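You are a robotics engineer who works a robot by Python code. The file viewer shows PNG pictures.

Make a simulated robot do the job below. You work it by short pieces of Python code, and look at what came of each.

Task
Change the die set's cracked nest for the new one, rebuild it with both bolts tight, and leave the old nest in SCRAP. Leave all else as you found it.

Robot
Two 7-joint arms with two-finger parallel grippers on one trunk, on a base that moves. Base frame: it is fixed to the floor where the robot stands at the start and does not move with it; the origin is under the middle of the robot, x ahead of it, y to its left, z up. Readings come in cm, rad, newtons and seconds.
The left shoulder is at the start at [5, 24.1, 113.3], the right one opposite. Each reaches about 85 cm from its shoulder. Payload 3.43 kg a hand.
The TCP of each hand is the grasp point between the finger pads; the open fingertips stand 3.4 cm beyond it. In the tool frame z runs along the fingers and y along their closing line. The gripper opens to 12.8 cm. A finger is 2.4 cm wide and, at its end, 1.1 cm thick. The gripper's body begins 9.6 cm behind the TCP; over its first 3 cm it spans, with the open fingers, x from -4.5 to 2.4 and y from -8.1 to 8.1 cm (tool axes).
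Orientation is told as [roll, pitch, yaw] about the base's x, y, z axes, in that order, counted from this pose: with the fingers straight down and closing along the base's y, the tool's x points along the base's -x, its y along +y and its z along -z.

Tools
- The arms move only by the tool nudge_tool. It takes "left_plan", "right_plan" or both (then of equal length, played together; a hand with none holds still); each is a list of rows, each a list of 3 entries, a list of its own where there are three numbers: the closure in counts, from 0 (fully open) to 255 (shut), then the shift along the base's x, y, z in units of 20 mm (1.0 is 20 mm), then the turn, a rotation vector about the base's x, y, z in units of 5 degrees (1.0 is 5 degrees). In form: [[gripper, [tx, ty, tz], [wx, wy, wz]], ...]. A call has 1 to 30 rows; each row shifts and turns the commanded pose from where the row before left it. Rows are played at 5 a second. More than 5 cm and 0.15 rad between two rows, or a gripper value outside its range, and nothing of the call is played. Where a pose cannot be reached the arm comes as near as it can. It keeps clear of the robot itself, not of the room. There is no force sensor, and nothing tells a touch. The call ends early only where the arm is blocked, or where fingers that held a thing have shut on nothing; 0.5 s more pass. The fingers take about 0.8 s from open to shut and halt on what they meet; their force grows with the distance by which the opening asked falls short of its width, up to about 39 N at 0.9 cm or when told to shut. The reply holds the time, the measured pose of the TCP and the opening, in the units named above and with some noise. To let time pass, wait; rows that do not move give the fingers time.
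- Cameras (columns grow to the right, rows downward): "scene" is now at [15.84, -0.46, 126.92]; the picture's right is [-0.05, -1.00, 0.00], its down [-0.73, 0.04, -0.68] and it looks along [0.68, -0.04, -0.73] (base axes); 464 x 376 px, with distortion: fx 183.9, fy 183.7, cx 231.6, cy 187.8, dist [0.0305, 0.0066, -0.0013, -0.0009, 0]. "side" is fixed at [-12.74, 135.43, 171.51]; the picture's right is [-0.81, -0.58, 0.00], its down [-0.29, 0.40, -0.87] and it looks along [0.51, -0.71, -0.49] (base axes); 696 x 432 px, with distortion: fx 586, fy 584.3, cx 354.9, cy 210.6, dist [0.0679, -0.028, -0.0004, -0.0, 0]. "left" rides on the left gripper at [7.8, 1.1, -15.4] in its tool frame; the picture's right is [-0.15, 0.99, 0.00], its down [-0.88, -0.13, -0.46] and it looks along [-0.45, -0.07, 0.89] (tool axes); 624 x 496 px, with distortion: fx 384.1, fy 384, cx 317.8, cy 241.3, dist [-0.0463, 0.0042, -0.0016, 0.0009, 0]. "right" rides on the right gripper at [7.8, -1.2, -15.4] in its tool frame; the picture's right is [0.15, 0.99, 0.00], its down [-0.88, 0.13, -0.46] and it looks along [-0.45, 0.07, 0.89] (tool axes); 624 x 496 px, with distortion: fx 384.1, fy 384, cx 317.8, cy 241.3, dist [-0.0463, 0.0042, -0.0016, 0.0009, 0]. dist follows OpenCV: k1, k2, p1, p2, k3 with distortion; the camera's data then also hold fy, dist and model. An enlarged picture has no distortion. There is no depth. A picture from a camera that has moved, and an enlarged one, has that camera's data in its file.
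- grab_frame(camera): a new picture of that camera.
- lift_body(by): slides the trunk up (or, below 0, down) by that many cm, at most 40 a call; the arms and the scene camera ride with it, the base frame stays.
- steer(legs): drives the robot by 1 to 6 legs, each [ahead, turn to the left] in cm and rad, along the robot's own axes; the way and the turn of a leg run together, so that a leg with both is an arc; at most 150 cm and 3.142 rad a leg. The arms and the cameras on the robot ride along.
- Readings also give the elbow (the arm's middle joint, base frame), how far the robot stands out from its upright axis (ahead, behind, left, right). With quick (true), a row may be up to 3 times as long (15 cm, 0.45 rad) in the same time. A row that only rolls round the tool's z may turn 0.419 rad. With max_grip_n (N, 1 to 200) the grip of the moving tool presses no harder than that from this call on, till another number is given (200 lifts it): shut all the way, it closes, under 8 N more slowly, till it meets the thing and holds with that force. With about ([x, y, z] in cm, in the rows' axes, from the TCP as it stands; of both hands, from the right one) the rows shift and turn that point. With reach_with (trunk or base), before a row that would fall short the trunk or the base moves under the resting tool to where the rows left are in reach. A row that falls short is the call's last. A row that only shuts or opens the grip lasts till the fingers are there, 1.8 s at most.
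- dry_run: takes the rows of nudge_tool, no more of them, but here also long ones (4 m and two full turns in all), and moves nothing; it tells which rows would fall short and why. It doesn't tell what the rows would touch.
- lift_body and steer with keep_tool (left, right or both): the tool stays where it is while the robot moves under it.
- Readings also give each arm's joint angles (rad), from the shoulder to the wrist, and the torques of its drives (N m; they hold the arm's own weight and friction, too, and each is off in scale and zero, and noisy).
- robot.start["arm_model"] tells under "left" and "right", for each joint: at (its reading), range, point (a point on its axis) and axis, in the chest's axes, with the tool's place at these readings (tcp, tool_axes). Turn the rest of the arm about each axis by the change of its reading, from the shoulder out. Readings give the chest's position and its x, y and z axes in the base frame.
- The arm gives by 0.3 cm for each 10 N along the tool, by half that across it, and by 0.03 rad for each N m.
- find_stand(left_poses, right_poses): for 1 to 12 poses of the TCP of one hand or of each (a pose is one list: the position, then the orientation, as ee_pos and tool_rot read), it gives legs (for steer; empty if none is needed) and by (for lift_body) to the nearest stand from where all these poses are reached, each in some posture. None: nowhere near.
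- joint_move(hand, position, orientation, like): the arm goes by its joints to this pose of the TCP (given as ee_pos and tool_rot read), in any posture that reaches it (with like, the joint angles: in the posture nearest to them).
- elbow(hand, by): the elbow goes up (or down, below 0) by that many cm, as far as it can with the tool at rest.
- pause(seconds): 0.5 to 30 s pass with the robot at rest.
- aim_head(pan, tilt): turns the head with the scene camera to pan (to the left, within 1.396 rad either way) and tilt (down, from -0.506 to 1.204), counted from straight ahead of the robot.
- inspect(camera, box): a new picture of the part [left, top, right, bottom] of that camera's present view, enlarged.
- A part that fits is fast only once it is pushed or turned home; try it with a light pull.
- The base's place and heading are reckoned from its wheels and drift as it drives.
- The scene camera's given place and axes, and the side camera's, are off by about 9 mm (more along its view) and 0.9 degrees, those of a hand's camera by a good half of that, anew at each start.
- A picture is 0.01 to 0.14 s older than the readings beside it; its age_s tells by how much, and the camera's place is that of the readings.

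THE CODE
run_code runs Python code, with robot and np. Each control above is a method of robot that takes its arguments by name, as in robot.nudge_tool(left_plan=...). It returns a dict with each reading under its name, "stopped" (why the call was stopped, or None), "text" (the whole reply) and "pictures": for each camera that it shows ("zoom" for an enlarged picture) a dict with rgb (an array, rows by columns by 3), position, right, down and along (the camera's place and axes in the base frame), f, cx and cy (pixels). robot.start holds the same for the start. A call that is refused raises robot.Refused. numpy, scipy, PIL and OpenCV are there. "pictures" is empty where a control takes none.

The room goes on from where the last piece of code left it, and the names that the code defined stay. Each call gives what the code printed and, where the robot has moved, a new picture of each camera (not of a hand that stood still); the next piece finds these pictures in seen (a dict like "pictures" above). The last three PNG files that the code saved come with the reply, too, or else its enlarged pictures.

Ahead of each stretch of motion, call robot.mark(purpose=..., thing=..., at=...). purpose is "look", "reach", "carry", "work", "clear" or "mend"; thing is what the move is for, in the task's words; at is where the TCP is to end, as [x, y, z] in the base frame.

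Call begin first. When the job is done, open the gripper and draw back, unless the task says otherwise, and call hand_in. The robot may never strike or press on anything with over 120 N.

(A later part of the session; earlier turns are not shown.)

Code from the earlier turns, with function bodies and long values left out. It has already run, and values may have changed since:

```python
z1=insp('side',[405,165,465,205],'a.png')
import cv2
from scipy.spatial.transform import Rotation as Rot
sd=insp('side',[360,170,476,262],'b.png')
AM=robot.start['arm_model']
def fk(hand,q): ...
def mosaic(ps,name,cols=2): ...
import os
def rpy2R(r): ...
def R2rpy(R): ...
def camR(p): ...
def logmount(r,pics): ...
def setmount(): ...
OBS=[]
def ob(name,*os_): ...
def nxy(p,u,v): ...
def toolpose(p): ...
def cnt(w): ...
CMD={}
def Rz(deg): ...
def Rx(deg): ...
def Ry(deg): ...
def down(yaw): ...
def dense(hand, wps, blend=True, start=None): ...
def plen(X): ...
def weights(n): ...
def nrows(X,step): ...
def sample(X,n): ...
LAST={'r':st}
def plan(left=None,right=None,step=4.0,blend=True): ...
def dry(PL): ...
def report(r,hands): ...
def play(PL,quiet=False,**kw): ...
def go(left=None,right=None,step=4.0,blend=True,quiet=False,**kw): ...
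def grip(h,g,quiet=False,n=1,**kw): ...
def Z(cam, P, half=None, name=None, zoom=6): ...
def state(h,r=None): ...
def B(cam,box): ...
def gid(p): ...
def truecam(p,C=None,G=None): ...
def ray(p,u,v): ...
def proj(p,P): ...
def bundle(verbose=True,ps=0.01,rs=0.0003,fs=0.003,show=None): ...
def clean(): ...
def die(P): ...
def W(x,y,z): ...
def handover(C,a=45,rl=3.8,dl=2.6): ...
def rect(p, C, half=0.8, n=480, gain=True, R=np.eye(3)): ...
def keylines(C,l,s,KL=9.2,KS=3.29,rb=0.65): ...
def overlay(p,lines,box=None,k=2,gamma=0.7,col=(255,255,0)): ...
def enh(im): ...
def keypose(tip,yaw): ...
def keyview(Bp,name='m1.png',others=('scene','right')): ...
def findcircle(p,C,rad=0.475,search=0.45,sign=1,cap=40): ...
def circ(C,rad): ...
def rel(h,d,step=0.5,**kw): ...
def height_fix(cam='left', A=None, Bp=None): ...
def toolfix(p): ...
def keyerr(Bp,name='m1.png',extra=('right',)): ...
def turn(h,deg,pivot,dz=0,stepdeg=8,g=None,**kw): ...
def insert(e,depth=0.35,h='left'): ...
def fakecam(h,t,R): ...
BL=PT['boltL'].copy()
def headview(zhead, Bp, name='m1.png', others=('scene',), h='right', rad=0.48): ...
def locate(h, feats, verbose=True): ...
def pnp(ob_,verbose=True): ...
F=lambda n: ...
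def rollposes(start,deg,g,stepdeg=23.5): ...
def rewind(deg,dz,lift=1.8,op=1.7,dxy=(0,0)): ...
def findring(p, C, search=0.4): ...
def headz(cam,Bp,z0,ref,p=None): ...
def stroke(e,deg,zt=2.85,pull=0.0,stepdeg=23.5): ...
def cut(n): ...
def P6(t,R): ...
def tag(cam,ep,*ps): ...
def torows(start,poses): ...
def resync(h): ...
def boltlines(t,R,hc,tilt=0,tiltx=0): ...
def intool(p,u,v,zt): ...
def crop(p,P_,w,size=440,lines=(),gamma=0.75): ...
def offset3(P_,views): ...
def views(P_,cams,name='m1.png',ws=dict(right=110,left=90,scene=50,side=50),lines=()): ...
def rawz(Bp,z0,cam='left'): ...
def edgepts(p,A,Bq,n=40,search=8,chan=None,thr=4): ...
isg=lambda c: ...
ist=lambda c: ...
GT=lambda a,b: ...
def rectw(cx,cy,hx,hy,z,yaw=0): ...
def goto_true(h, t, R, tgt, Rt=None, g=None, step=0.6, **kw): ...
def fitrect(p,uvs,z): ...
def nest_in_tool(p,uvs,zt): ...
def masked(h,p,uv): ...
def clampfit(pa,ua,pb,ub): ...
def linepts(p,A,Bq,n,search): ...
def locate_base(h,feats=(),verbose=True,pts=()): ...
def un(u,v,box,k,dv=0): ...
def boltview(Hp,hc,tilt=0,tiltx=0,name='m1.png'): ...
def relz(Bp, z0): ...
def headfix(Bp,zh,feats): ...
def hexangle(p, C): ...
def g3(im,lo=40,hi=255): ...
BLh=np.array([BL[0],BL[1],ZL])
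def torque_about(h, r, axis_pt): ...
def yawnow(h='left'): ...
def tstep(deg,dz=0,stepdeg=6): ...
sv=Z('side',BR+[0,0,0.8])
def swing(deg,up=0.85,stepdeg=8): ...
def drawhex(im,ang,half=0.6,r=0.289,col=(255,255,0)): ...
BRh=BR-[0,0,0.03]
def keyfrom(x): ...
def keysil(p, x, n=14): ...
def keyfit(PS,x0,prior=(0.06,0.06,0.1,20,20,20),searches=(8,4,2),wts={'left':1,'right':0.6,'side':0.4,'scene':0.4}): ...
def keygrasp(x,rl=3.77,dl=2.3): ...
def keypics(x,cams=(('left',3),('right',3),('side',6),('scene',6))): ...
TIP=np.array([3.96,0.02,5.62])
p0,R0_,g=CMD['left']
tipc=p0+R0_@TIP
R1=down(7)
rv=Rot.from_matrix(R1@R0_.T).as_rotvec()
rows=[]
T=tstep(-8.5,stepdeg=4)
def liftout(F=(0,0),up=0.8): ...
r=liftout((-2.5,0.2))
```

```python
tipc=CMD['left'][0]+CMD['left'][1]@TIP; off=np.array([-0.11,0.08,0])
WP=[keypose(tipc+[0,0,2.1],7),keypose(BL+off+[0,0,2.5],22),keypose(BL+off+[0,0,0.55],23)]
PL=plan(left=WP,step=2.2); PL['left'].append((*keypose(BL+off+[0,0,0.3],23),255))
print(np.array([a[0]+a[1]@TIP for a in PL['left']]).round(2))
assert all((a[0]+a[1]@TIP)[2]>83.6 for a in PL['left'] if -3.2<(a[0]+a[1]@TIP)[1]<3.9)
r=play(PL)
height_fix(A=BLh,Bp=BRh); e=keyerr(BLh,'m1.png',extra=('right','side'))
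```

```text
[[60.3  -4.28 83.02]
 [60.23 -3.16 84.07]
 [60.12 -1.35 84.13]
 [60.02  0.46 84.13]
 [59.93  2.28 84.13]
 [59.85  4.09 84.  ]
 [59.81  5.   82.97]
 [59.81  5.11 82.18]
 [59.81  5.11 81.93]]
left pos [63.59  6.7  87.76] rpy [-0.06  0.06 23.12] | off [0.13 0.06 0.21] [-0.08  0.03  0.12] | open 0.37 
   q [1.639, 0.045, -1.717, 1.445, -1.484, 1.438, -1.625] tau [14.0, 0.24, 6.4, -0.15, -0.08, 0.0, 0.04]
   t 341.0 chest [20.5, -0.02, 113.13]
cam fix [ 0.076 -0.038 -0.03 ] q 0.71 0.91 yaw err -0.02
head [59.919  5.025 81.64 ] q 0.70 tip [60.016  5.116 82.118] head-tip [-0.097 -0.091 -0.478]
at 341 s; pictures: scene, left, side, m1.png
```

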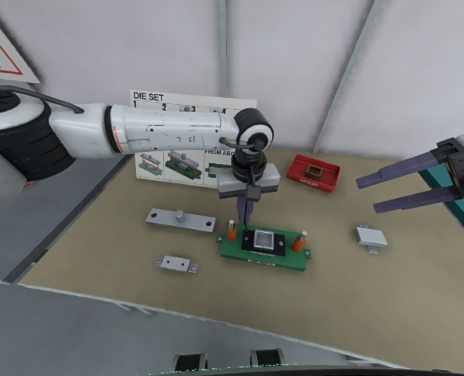

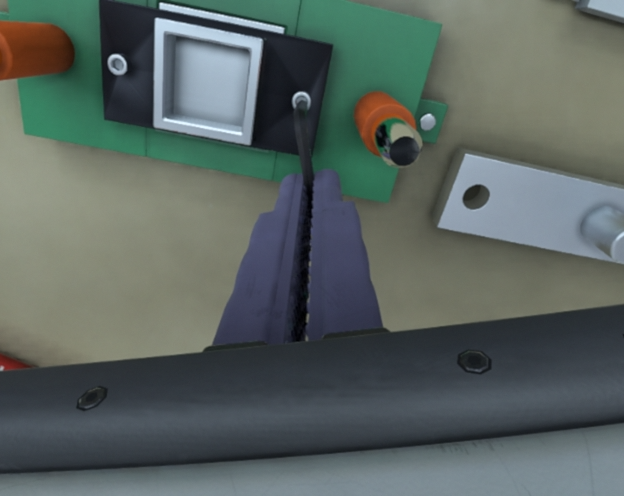

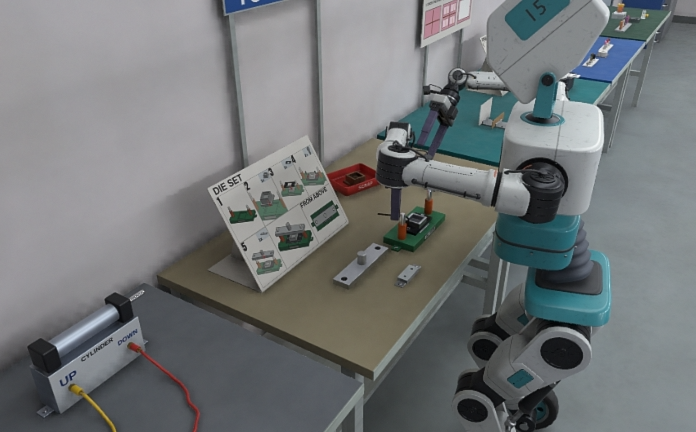

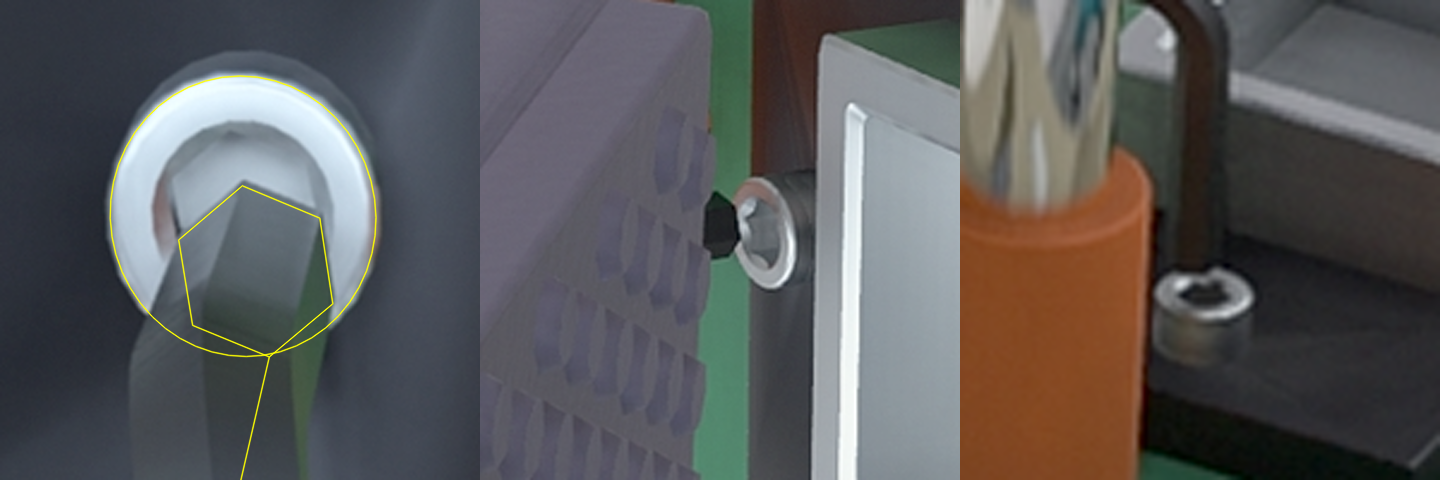

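```python
robot.mark(purpose='work',thing='left bolt (tighten with the hex key)',at=[float(x) for x in keypose(BL-[0,0,0.3],-55)[0]])
r=insert(np.array([-0.08,-0.075,e[2]]),0.28); print(torque_about('left',r,None).round(2))
height_fix(A=BLh,Bp=BRh); e2=keyerr(BLh,'m1.png',extra=('right','side')); print(r['left joints allow a turn about the tool\'s z of'])
```

```text
left pos [63.56  6.43 87.03] rpy [-0.19  0.23 23.03] | off [ 0.17 -0.13  0.24] [-0.27  0.14  0.03] | open 0.37 
   q [1.627, 0.044, -1.724, 1.443, -1.492, 1.428, -1.623] tau [12.1, -0.21, 5.36, -0.05, 0.32, 0.19, -0.03]
   t 342.1 chest [20.47, -0.02, 113.14]
[-1.23  0.44 -0.02]
cam fix [ 0.022  0.141 -0.018] q 0.69 0.93 yaw err -0.00
head [59.919  5.026 81.64 ] q 0.70 tip [59.911  5.01  81.411] head-tip [0.008 0.015 0.229]
[1.396, -4.887]
at 342 s; pictures: scene, left, side, m1.png
```

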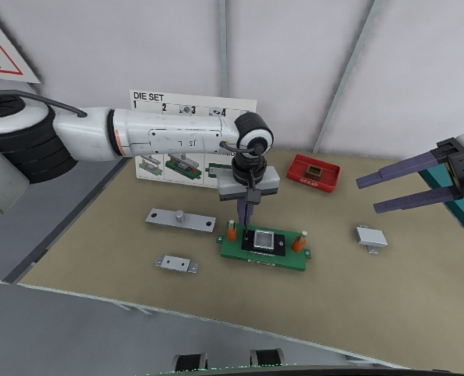

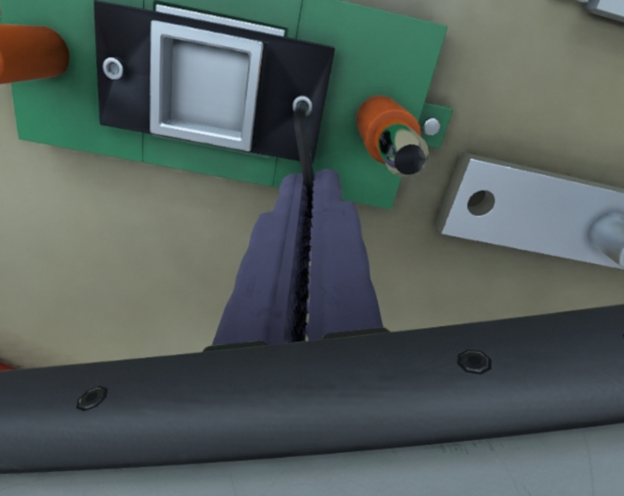

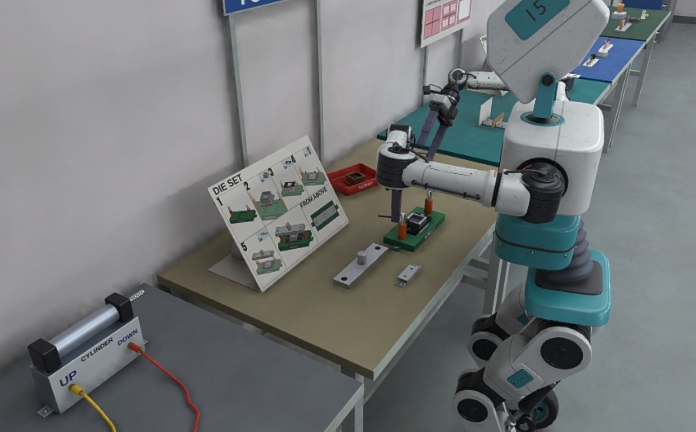

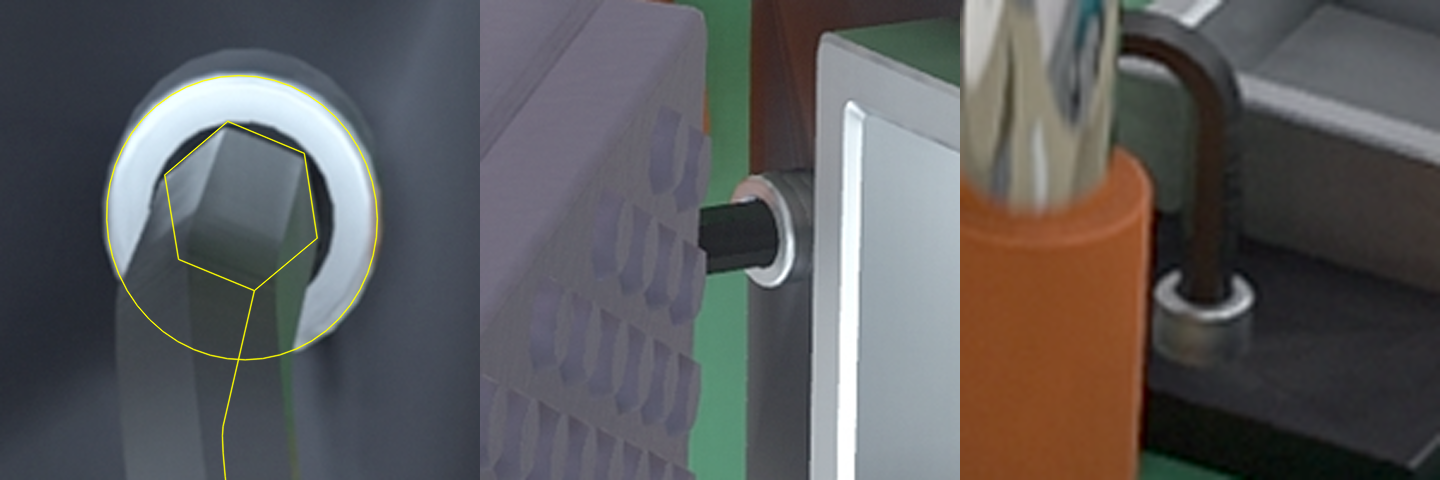

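```python
T=tstep(-60,dz=-0.02,stepdeg=6)
print(AM['left']['range'][6])
tipc=CMD['left'][0]+CMD['left'][1]@TIP
dry({'left':[(*keypose(tipc,y),255) for y in np.arange(-40,-75,-2)]})
ps=views(BLh+[0,0,0.4],['left','right','side'],'m1.png')
```

```text
yaw -37.0  F -1.2 -0.1  T -0.07 lag [ 0.16 -0.06  0.38] open 0.37 tau [12.26, 0.39, 4.87, 0.46, 0.36, 0.02, -0.01] q2 q7 -0.065 -2.616
[-3.00197, 3.00197]
18 rows; every row is in reach
at 345 s; pictures: scene, left, side, m1.png
```

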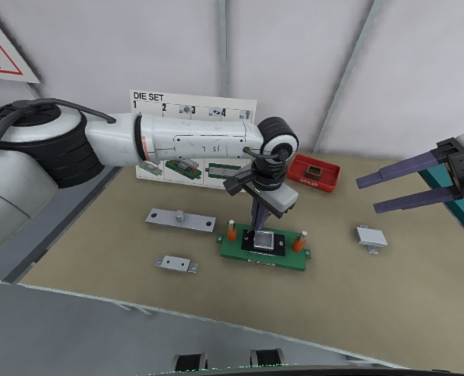

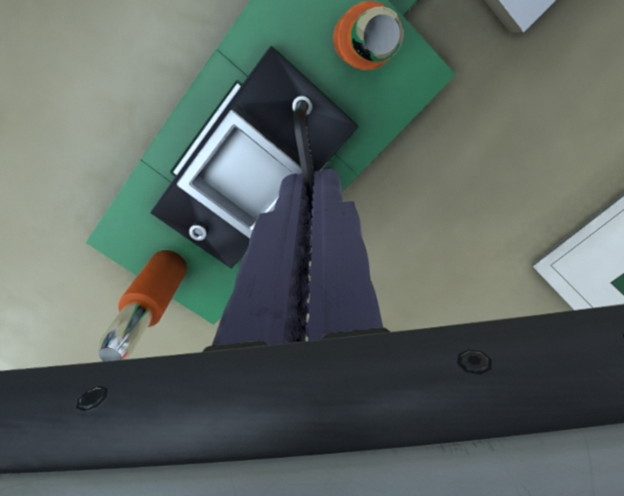

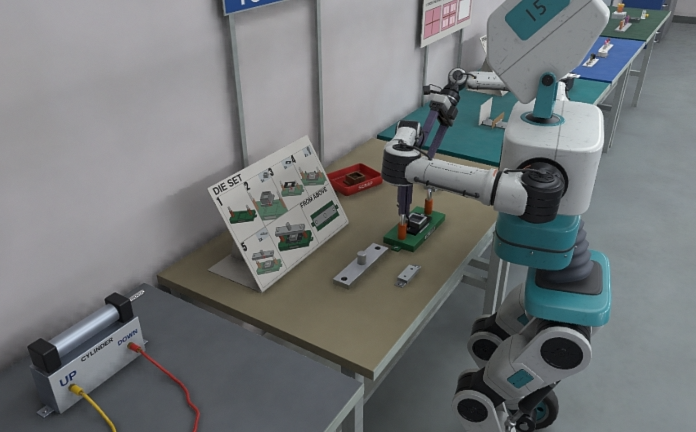

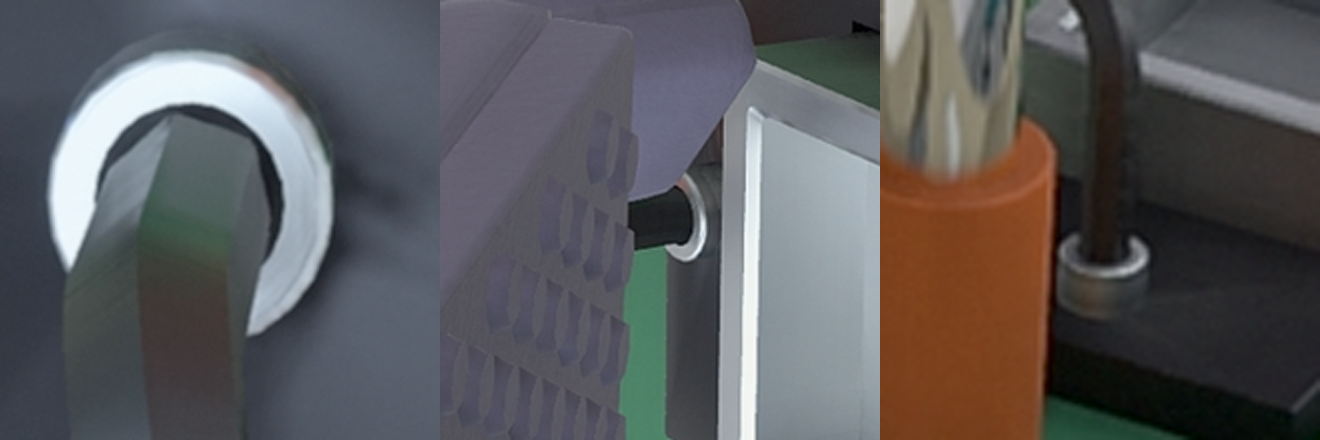

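```python
T=tstep(-20,stepdeg=6)
print(LAST['r']['left_joint angles'],LAST['r']['left_elbow'])
tipc=CMD['left'][0]+CMD['left'][1]@TIP
dry({'left':[(*keypose(tipc,y),255) for y in np.arange(-60,-120,-3)]})
ps=views(BLh+[0,0,0.4],['left','right','side'],'m1.png')
```

```text
yaw -57.0  F -2.0 -0.2  T -0.09 lag [ 0.11 -0.13  0.22] open 0.38 tau [10.93, -0.58, 5.36, 0.17, 0.59, -0.01, 0.0] q2 q7 -0.079 -2.923
[1.602, -0.079, -1.693, 1.412, -1.525, 1.456, -2.923] [49.43, 28.96, 113.93]
20 rows; left hand would fall short: row 3, 4, 5, 6, 7, 8, 9, 10, 11, 12, 13, 14, 15, 16, 17, 18, 19, 20 (row 3: joint 7 at its end (1 is at the shoulder); short by 0.4 cm and 0.07 rad; another posture of the arm reaches the last pose; with reach_with the robot looks for a place from which the rows are in reach)
at 346 s; pictures: scene, left, side, m1.png
```

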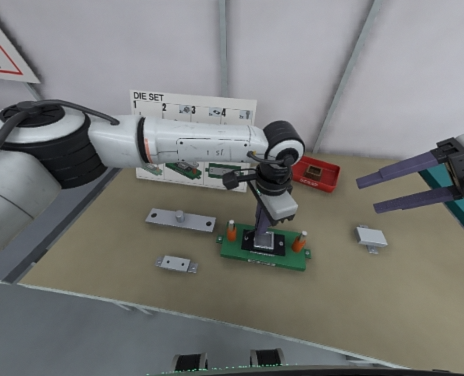

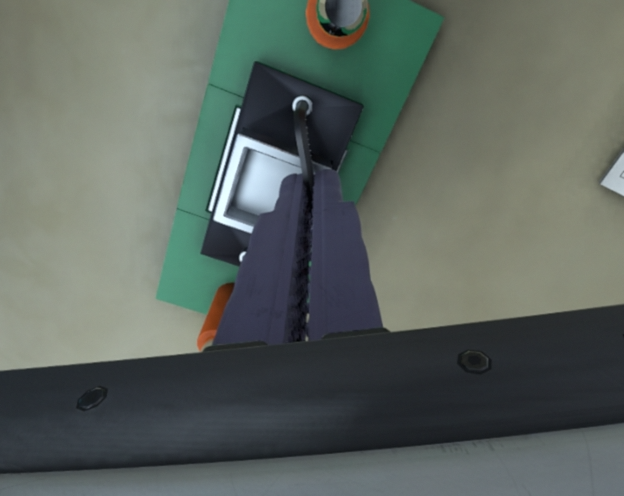

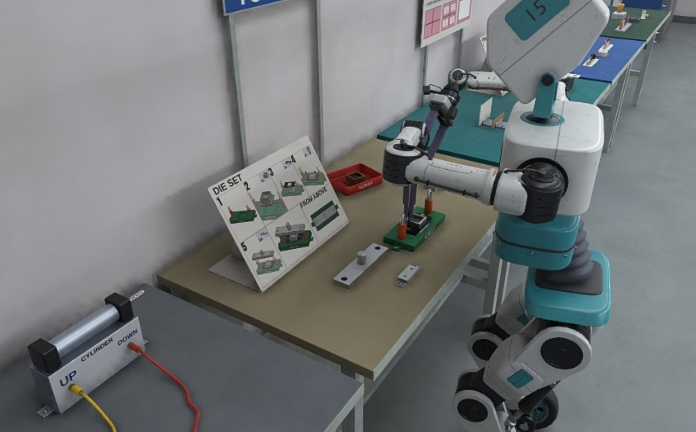

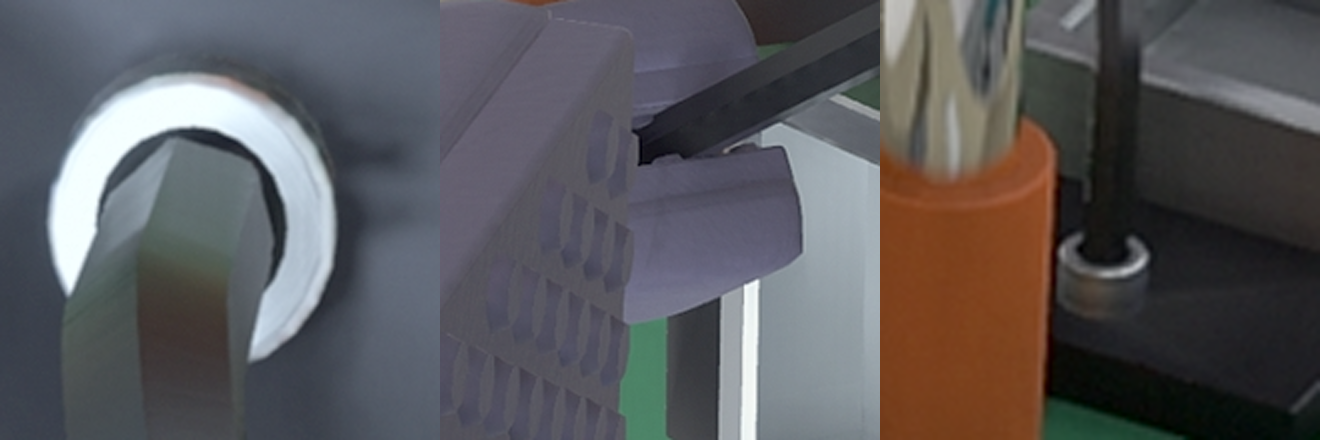

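```python
def ratchet(back,deg,up=0.8,d=(0,0),stepdeg=8):
    p0,R0_,g=CMD['left']; c=p0+R0_@TIP+[d[0],d[1],0]; y0=yawnow()
    rows=[(*keypose(c,y0+back*s),g) for s in ((1.0,) if back<5 else (0.5,1.0))]
    rows+=[(*keypose(c+[0,0,up*s],y0+back),g) for s in (0.12,0.4,0.75,1.0)]
    n=1
    while abs(deg)/weights(n).sum()>stepdeg: n+=1
    u=np.cumsum(weights(n))/weights(n).sum()
    rows+=[(*keypose(c+[0,0,up],y0+back+deg*s),g) for s in u]
    return {'left':rows}
PL=ratchet(3.5,60,d=(0.03,0))
robot.mark(purpose='work',thing='left bolt (re-seat the hex key for the next stroke)',at=[float(x) for x in PL['left'][-1][0]])
r=play(PL); BLh=BL-[0,0,0.01]
height_fix(A=BLh,Bp=BRh); e=keyerr(BLh,'m1.png',extra=('right','side'))
```

```text
left pos [63.84  5.38 87.77] rpy [-0.12  0.19  6.75] | off [ 0.15 -0.08  0.19] [-0.14  0.17  0.25] | open 0.38 
   q [1.623, 0.005, -1.698, 1.407, -1.497, 1.456, -1.909] tau [14.28, 0.88, 6.31, -0.24, 0.04, 0.0, -0.04]
   t 349.1 chest [20.5, -0.01, 113.13]
cam fix [ 0.02   0.017 -0.084] q 0.69 0.90 yaw err -0.21
head [59.9    5.024 81.622] q 0.69 tip [59.913  4.934 82.077] head-tip [-0.012  0.09  -0.455]
at 349 s; pictures: scene, left, side, m1.png
```

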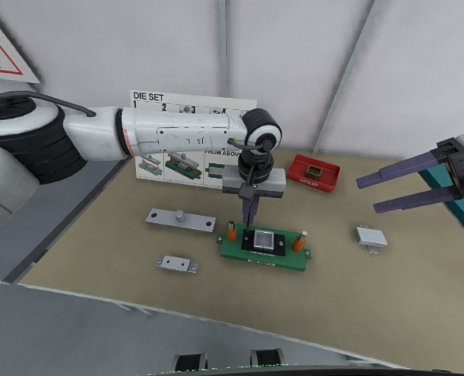

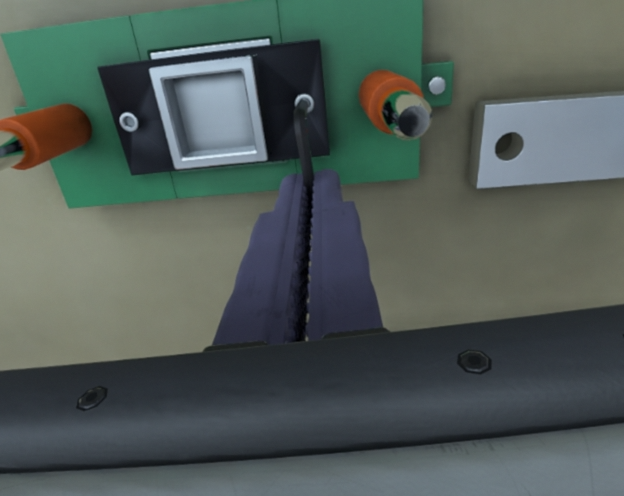

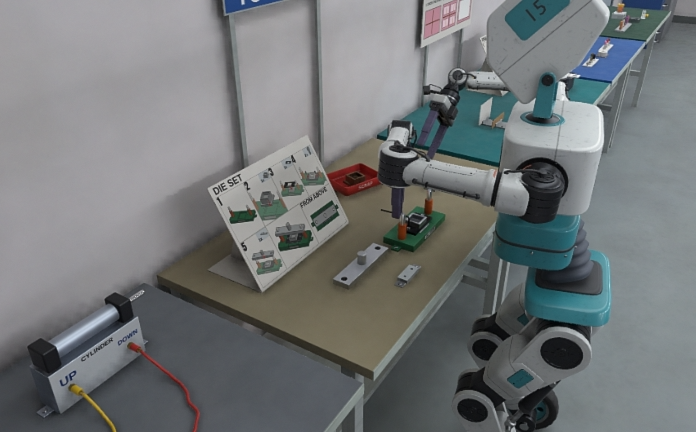

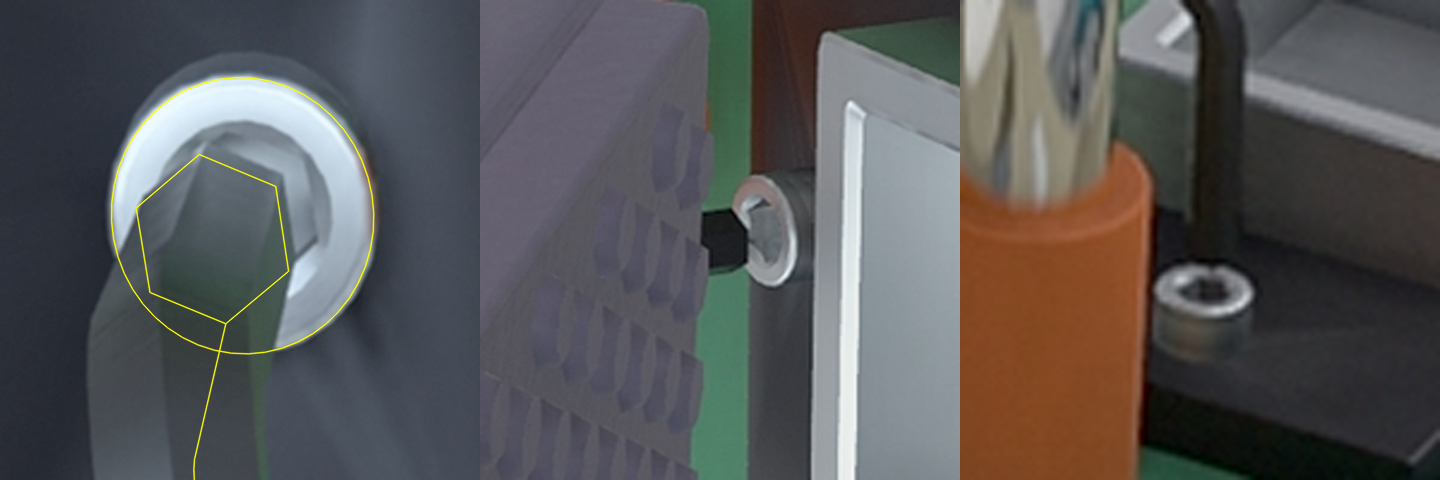

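```python
robot.mark(purpose='work',thing='left bolt (tighten with the hex key)',at=[float(x) for x in keypose(BL-[0,0,0.3],-57)[0]])
r=insert(np.array([-0.01,0.06,e[2]]),0.3); print(torque_about('left',r,None).round(2))
height_fix(A=BLh,Bp=BRh); e2=keyerr(BLh,'m1.png',extra=('right','side'))
if e2[2]>0.15 and np.hypot(*e2[:2])<0.07:
    T=tstep(-44,dz=-0.02,stepdeg=6)
    if T>-0.8: T=tstep(-20,stepdeg=5)
    ps=views(BLh+[0,0,0.4],['left','right','side'],'m2.png')
```

```text
left pos [63.87  5.39 86.96] rpy [-0.05  0.01  6.39] | off [ 0.18 -0.13  0.14] [-0.05  0.   -0.11] | open 0.38 
   q [1.611, 0.007, -1.707, 1.408, -1.508, 1.445, -1.911] tau [13.81, -0.28, 5.92, -0.26, 0.22, 0.25, -0.01]
   t 350.1 chest [20.51, -0.01, 113.13]
[-0.91  0.71 -0.  ]
cam fix [0.    0.039 0.048] q 0.70 0.91 yaw err -0.00
head [59.917  5.027 81.622] q 0.68 tip [59.93   5.006 81.389] head-tip [-0.014  0.02   0.233]
yaw -37.5  F -1.4 -0.7  T -0.31 lag [ 0.03 -0.31  0.66] open 0.38 tau [12.6, -1.16, 5.65, 0.97, 0.39, -0.15, -0.24] q2 q7 -0.061 -2.615
yaw -57.5  F -2.0 -0.6  T -0.63 lag [ 0.06 -0.23  0.86] open 0.38 tau [12.2, -1.63, 5.58, 0.51, 0.52, -0.14, -0.53] q2 q7 -0.073 -2.922
at 354 s; pictures: scene, left, side, m1.png, m2.png
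```

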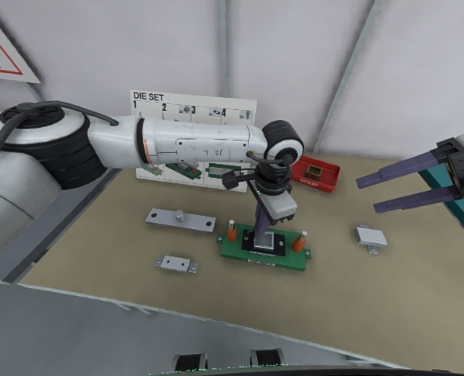

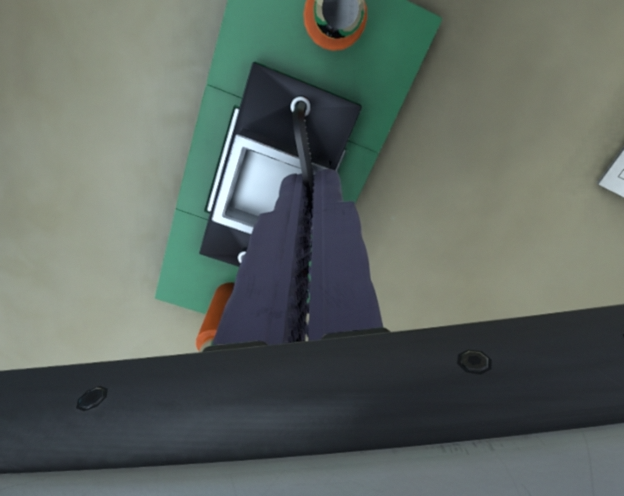

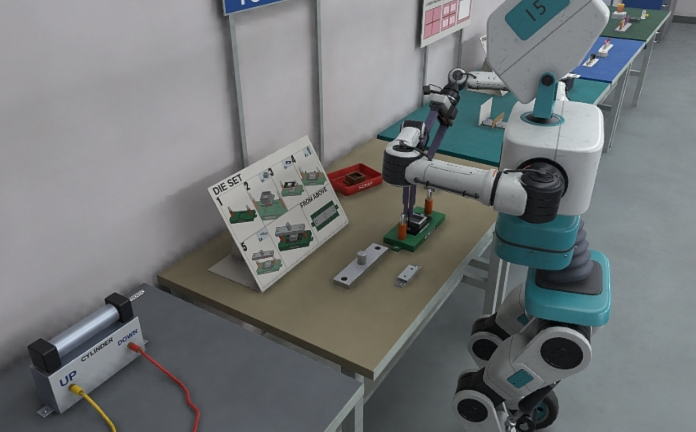

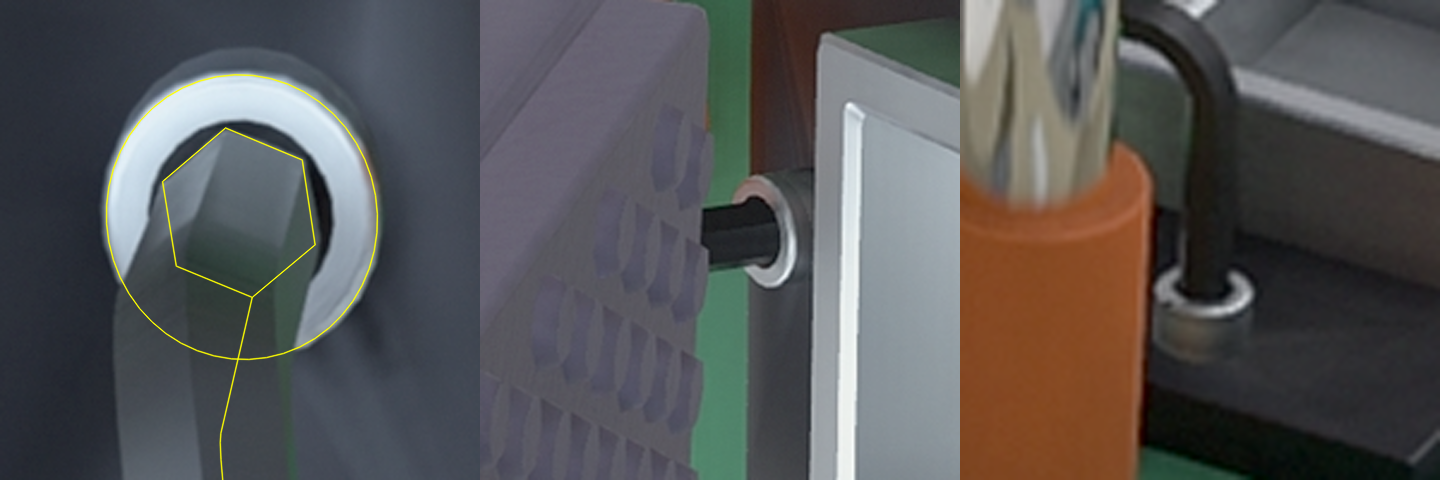

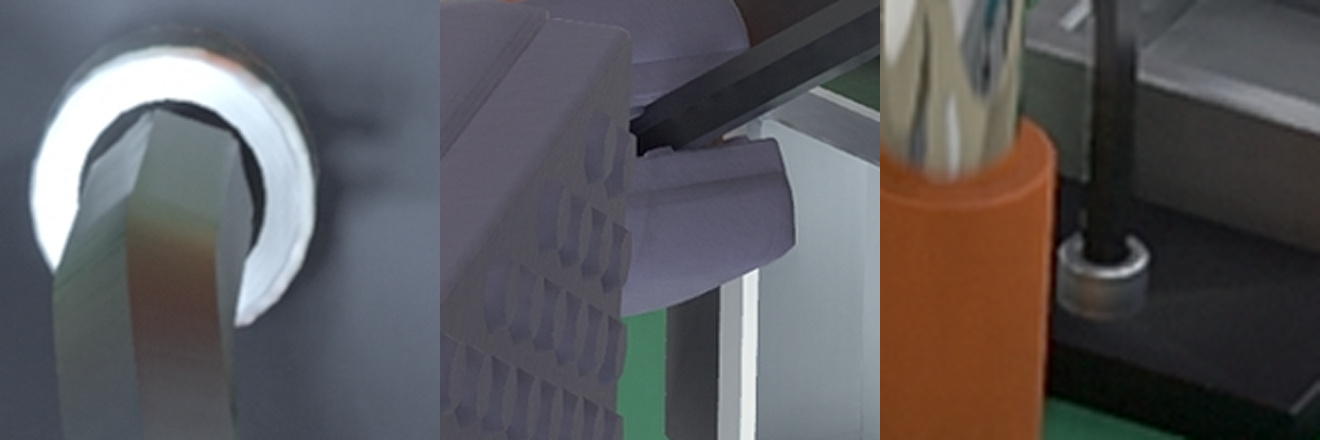

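```python
robot.mark(purpose='work',thing='left bolt (re-seat the hex key for the last stroke)',at=[float(x) for x in keypose(BL+[0,0,0.4],8.5)[0]])
T=tstep(6,stepdeg=5)
assert abs(T)<0.07
w=torque_about('left',LAST['r'],None); PL=ratchet(0,60,d=-w[:2]*0.015); PL['left']=PL['left'][1:]
r=play(PL); BLh=BL-[0,0,0.02]
height_fix(A=BLh,Bp=BRh); e=keyerr(BLh,'m1.png',extra=('right','side'))
```

```text
yaw -51.5  F -0.3 0.8  T 0.05 lag [ 0.16  0.2  -0.24] open 0.38 tau [12.85, -0.17, 4.94, -0.17, 0.07, 0.23, 0.06] q2 q7 -0.075 -2.854
left pos [63.72  5.73 87.61] rpy [-0.12 -0.01  8.63] | off [0.05 0.09 0.02] [-0.12 -0.03  0.13] | open 0.38 
   q [1.625, 0.014, -1.709, 1.417, -1.496, 1.445, -1.873] tau [14.31, 0.75, 6.25, -0.15, -0.08, -0.03, 0.02]
   t 357.8 chest [20.62, 0.09, 113.3]
cam fix [ 0.109 -0.094 -0.013] q 0.70 0.93 yaw err -0.07
head [59.912  5.024 81.612] q 0.71 tip [59.915  5.052 81.981] head-tip [-0.004 -0.028 -0.369]
at 358 s; pictures: scene, left, side, m1.png
```

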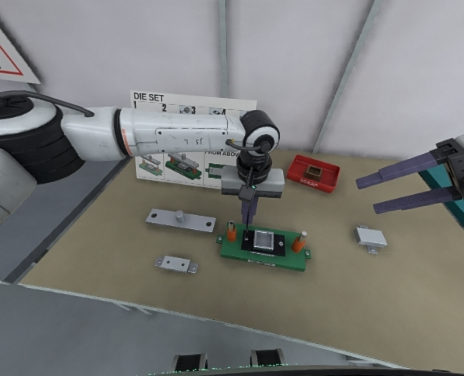

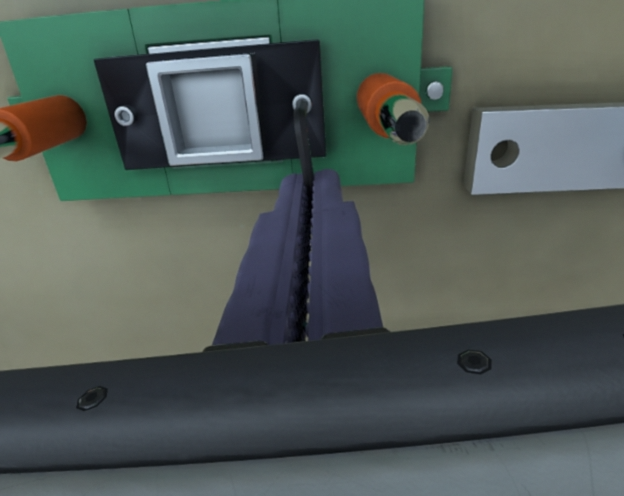

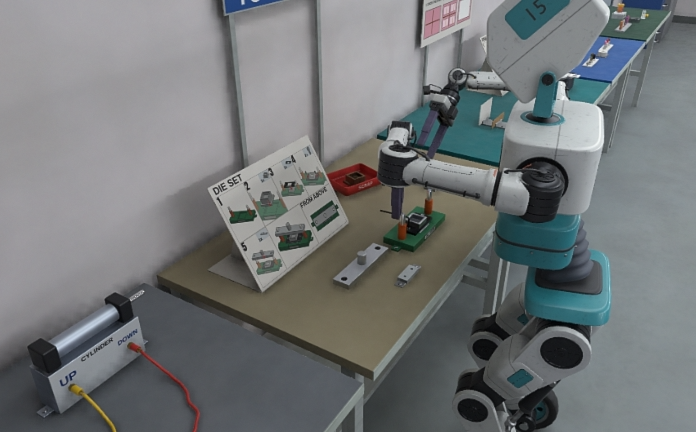

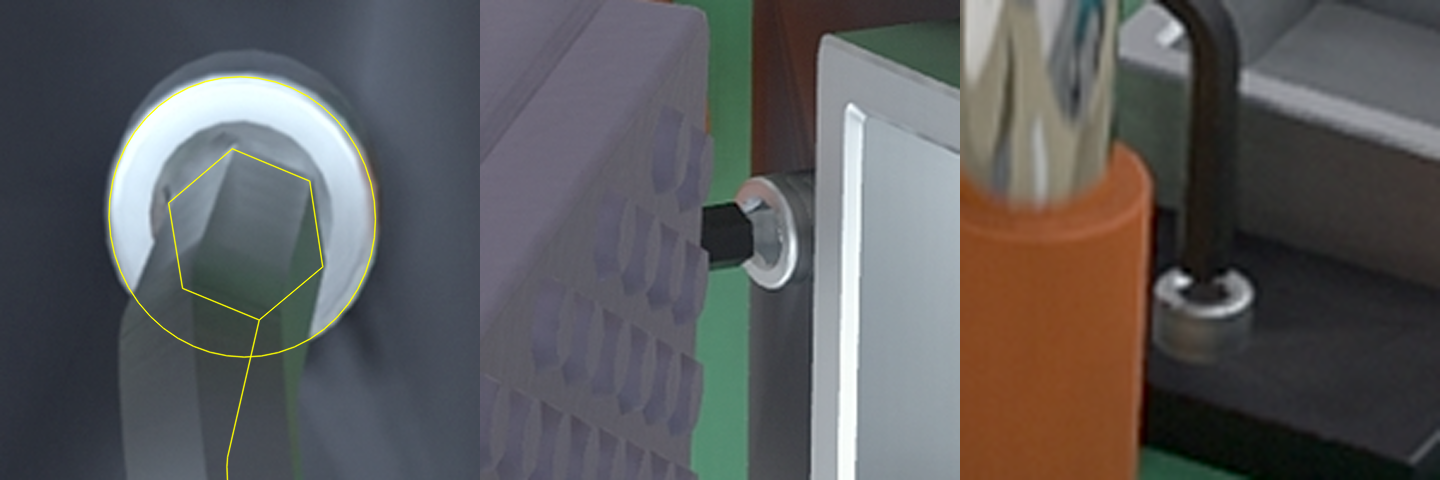

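```python
robot.mark(purpose='work',thing='left bolt (tighten with the hex key)',at=[float(x) for x in keypose(BL-[0,0,0.3],-40)[0]])
r=insert(np.array([0,-0.02,e[2]]),0.34); print(torque_about('left',r,None).round(2))
height_fix(A=BLh,Bp=BRh); e2=keyerr(BLh,'m1.png',extra=('right','side'))
if e2[2]>0.15 and np.hypot(*e2[:2])<0.07:
    T=tstep(-32,dz=-0.02,stepdeg=5)
    for k in range(3):
        if T<-1.02 or LAST['r']['left_opening']>0.44: break
        T=tstep(-8,stepdeg=4)
    ps=views(BLh+[0,0,0.4],['left','right','side'],'m2.png')
```

```text
left pos [63.76  5.48 86.96] rpy [0.02 0.1  8.39] | off [ 0.09 -0.14  0.07] [ 0.01  0.1  -0.11] | open 0.38 
   q [1.614, 0.01, -1.716, 1.412, -1.504, 1.438, -1.876] tau [13.21, 0.84, 5.95, -0.55, 0.01, -0.09, -0.03]
   t 358.8 chest [20.61, 0.09, 113.3]
[-0.   -0.31 -0.06]
cam fix [0.08  0.09  0.049] q 0.70 0.93 yaw err 0.04
head [59.919  5.024 81.612] q 0.70 tip [59.914  5.015 81.392] head-tip [0.005 0.009 0.22 ]
yaw -23.5  F -3.1 -3.8  T -0.89 lag [ 0.4  -0.27  1.71] open 0.4 tau [12.39, -2.5, 7.6, 1.45, 0.96, -0.96, -0.68] q2 q7 -0.045 -2.374
yaw -31.5  F -2.2 -4.4  T -0.98 lag [ 0.06 -0.11  1.89] open 0.41 tau [12.71, -2.47, 7.56, 1.62, 0.71, -1.19, -0.78] q2 q7 -0.056 -2.505
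yaw -39.5  F -3.0 -2.6  T -1.07 lag [ 0.35 -0.24  2.15] open 0.42 tau [12.39, -2.96, 6.38, 2.09, 0.85, -0.66, -0.9] q2 q7 -0.065 -2.623
at 362 s; pictures: scene, left, side, m1.png, m2.png
```

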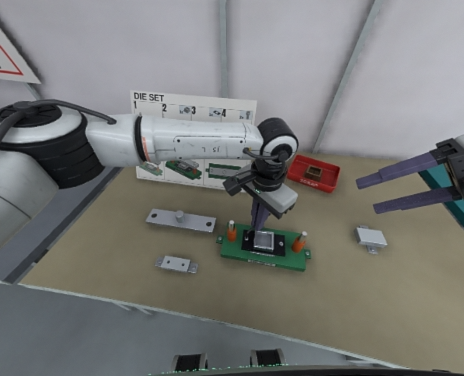

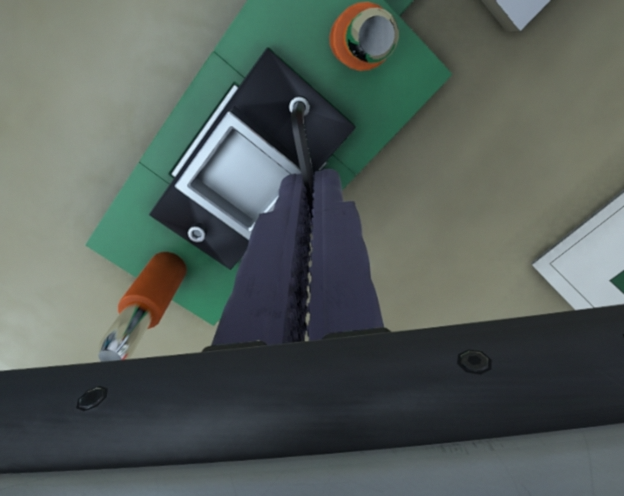

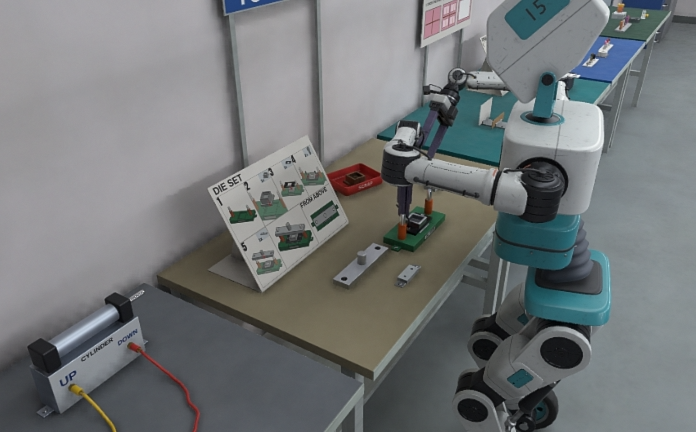

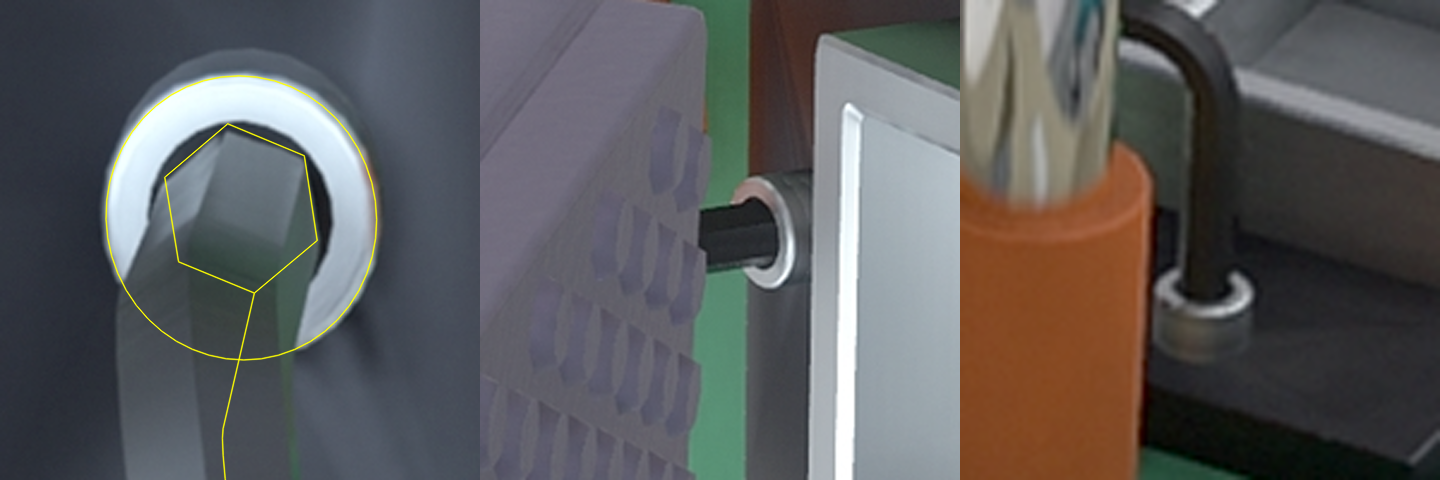

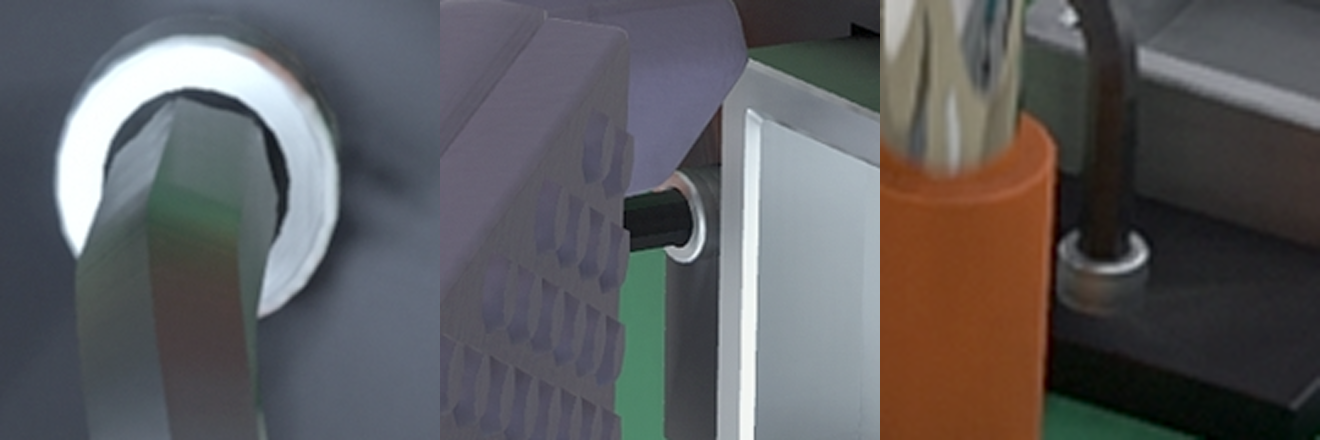

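```python
found={}
def scan(o,path,d=0):
    if isinstance(o,dict):
        if 'rgb' in o and 'position' in o: found.setdefault(id(o),(path,o)); return
        if d<3:
            for k,v in list(o.items()): scan(v,f'{path}[{k!r}]',d+1)
    elif isinstance(o,(list,tuple)) and d<3:
        for k,v in enumerate(o): scan(v,f'{path}[{k}]',d+1)
for k,v in list(globals().items()):
    if not k.startswith('_') and k!='found': scan(v,k)
print(len(found))
for path,o in found.values():
    if abs(o['position'][1]-135.43)<1 and o['f']>2500:
        try:
            uv=proj(o,BL); 
            if 20<uv[0]<676 and 20<uv[1]<412: print(path,round(o['f']),uv.round(0),[ (k,o[k]) for k in o if k not in('rgb','position','right','down','along','f','cx','cy')])
        except Exception as e: print(path,'untagged')
```

```text
131
z1 untagged
sd 2759 [303. 272.] [('age_s', 0.082), ('cam', 'side'), ('ep', 1), ('_R', array([[-0.8133, -0.2854,  0.5071],
       [-0.5819,  0.3988, -0.7088],
       [ 0.    , -0.8715, -0.4904]])), ('_g', ('side', np.float64(-12.74), np.float64(135.43), np.float64(171.51), np.float64(0.507), np.float64(-0.709), np.float64(-0.49)))]
v['side'] 3526 [266. 312.] [('age_s', 0.095), ('cam', 'side'), ('ep', 1), ('_R', array([[-0.8133, -0.2854,  0.5071],
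       [-0.5819,  0.3988, -0.7088],
       [ 0.    , -0.8715, -0.4904]])), ('_g', ('side', np.float64(-12.74), np.float64(135.43), np.float64(171.51), np.float64(0.507), np.float64(-0.709), np.float64(-0.49)))]
OBS[122][1] 3524 [296. 264.] [('age_s', 0.102), ('cam', 'side'), ('ep', 1), ('_R', array([[-0.8133, -0.2854,  0.5071],
       [-0.5819,  0.3988, -0.7088],
       [ 0.    , -0.8715, -0.4904]])), ('_g', ('side', np.float64(-12.74), np.float64(135.43), np.float64(171.51), np.float64(0.507), np.float64(-0.709), np.float64(-0.49)))]
ps['side'] 3524 [350. 222.] [('age_s', 0.079), ('cam', 'side'), ('ep', 1), ('_R', array([[-0.8133, -0.2854,  0.5071],
       [-0.5819,  0.3988, -0.7088],
       [ 0.    , -0.8715, -0.4904]])), ('_g', ('side', np.float64(-12.74), np.float64(135.43), np.float64(171.51), np.float64(0.507), np.float64(-0.709), np.float64(-0.49)))]
sv 3526 [266. 312.] [('age_s', 0.053), ('cam', 'side'), ('ep', 1), ('_R', array([[-0.8133, -0.2854,  0.5071],
       [-0.5819,  0.3988, -0.7088],
       [ 0.    , -0.8715, -0.4904]])), ('_g', ('side', np.float64(-12.74), np.float64(135.43), np.float64(171.51), np.float64(0.507), np.float64(-0.709), np.float64(-0.49)))]
PS['side'] 3524 [332. 342.] [('age_s', 0.088), ('cam', 'side'), ('ep', 1), ('_R', array([[-0.8133, -0.2854,  0.5071],
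       [-0.5819,  0.3988, -0.7088],
       [ 0.    , -0.8715, -0.4904]])), ('_g', ('side', np.float64(-12.74), np.float64(135.43), np.float64(171.51), np.float64(0.507), np.float64(-0.709), np.float64(-0.49)))]
at 362 s; pictures: none, as the robot has not moved
```

```python
def frontal(p,C,half=1.2,n=360):
    o,Rc=truecam(p); d=(C-o)/np.linalg.norm(C-o); ex=np.cross(d,[0,0,1.]);ex/=np.linalg.norm(ex); ey=np.cross(d,ex)
    a=np.linspace(-half,half,n); V,U=np.meshgrid(a,a,indexing='ij')
    uv=proj(p,C+U[...,None]*ex+V[...,None]*ey).astype(np.float32)
    return cv2.remap(p['rgb'],uv[...,0],uv[...,1],cv2.INTER_CUBIC)
tag('side',1,z1)
cands=[z1,sd,v['side'],OBS[122][1],sv,ps['side']]
mosaic([(255*(frontal(p,BL,3.5,420)/255.)**0.7).astype(np.uint8) for p in cands],'m1.png',3)
import os,glob; print(sorted(glob.glob('*.png'),key=os.path.getmtime))
```

```text
Traceback (most recent call last):
  File "code138", line 7, in <module>
    cands=[z1,sd,v['side'],OBS[122][1],sv,ps['side']]
                 ~^^^^^^^^
TypeError: 'function' object is not subscriptable
at 362 s; pictures: none, as the robot has not moved
```

```python
vs=[o for path,o in found.values() if path=="v['side']"][0]
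cands=[z1,sd,vs,OBS[122][1],sv,ps['side']]
mosaic([(255*(frontal(p,BL,3.5,420)/255.)**0.7).astype(np.uint8) for p in cands],'m1.png',3)
import os,glob; print(sorted(glob.glob('*.png'),key=os.path.getmtime))
```

```text
['m3.png', 'm2.png', 'm1.png']
at 362 s; pictures: m1.png
```

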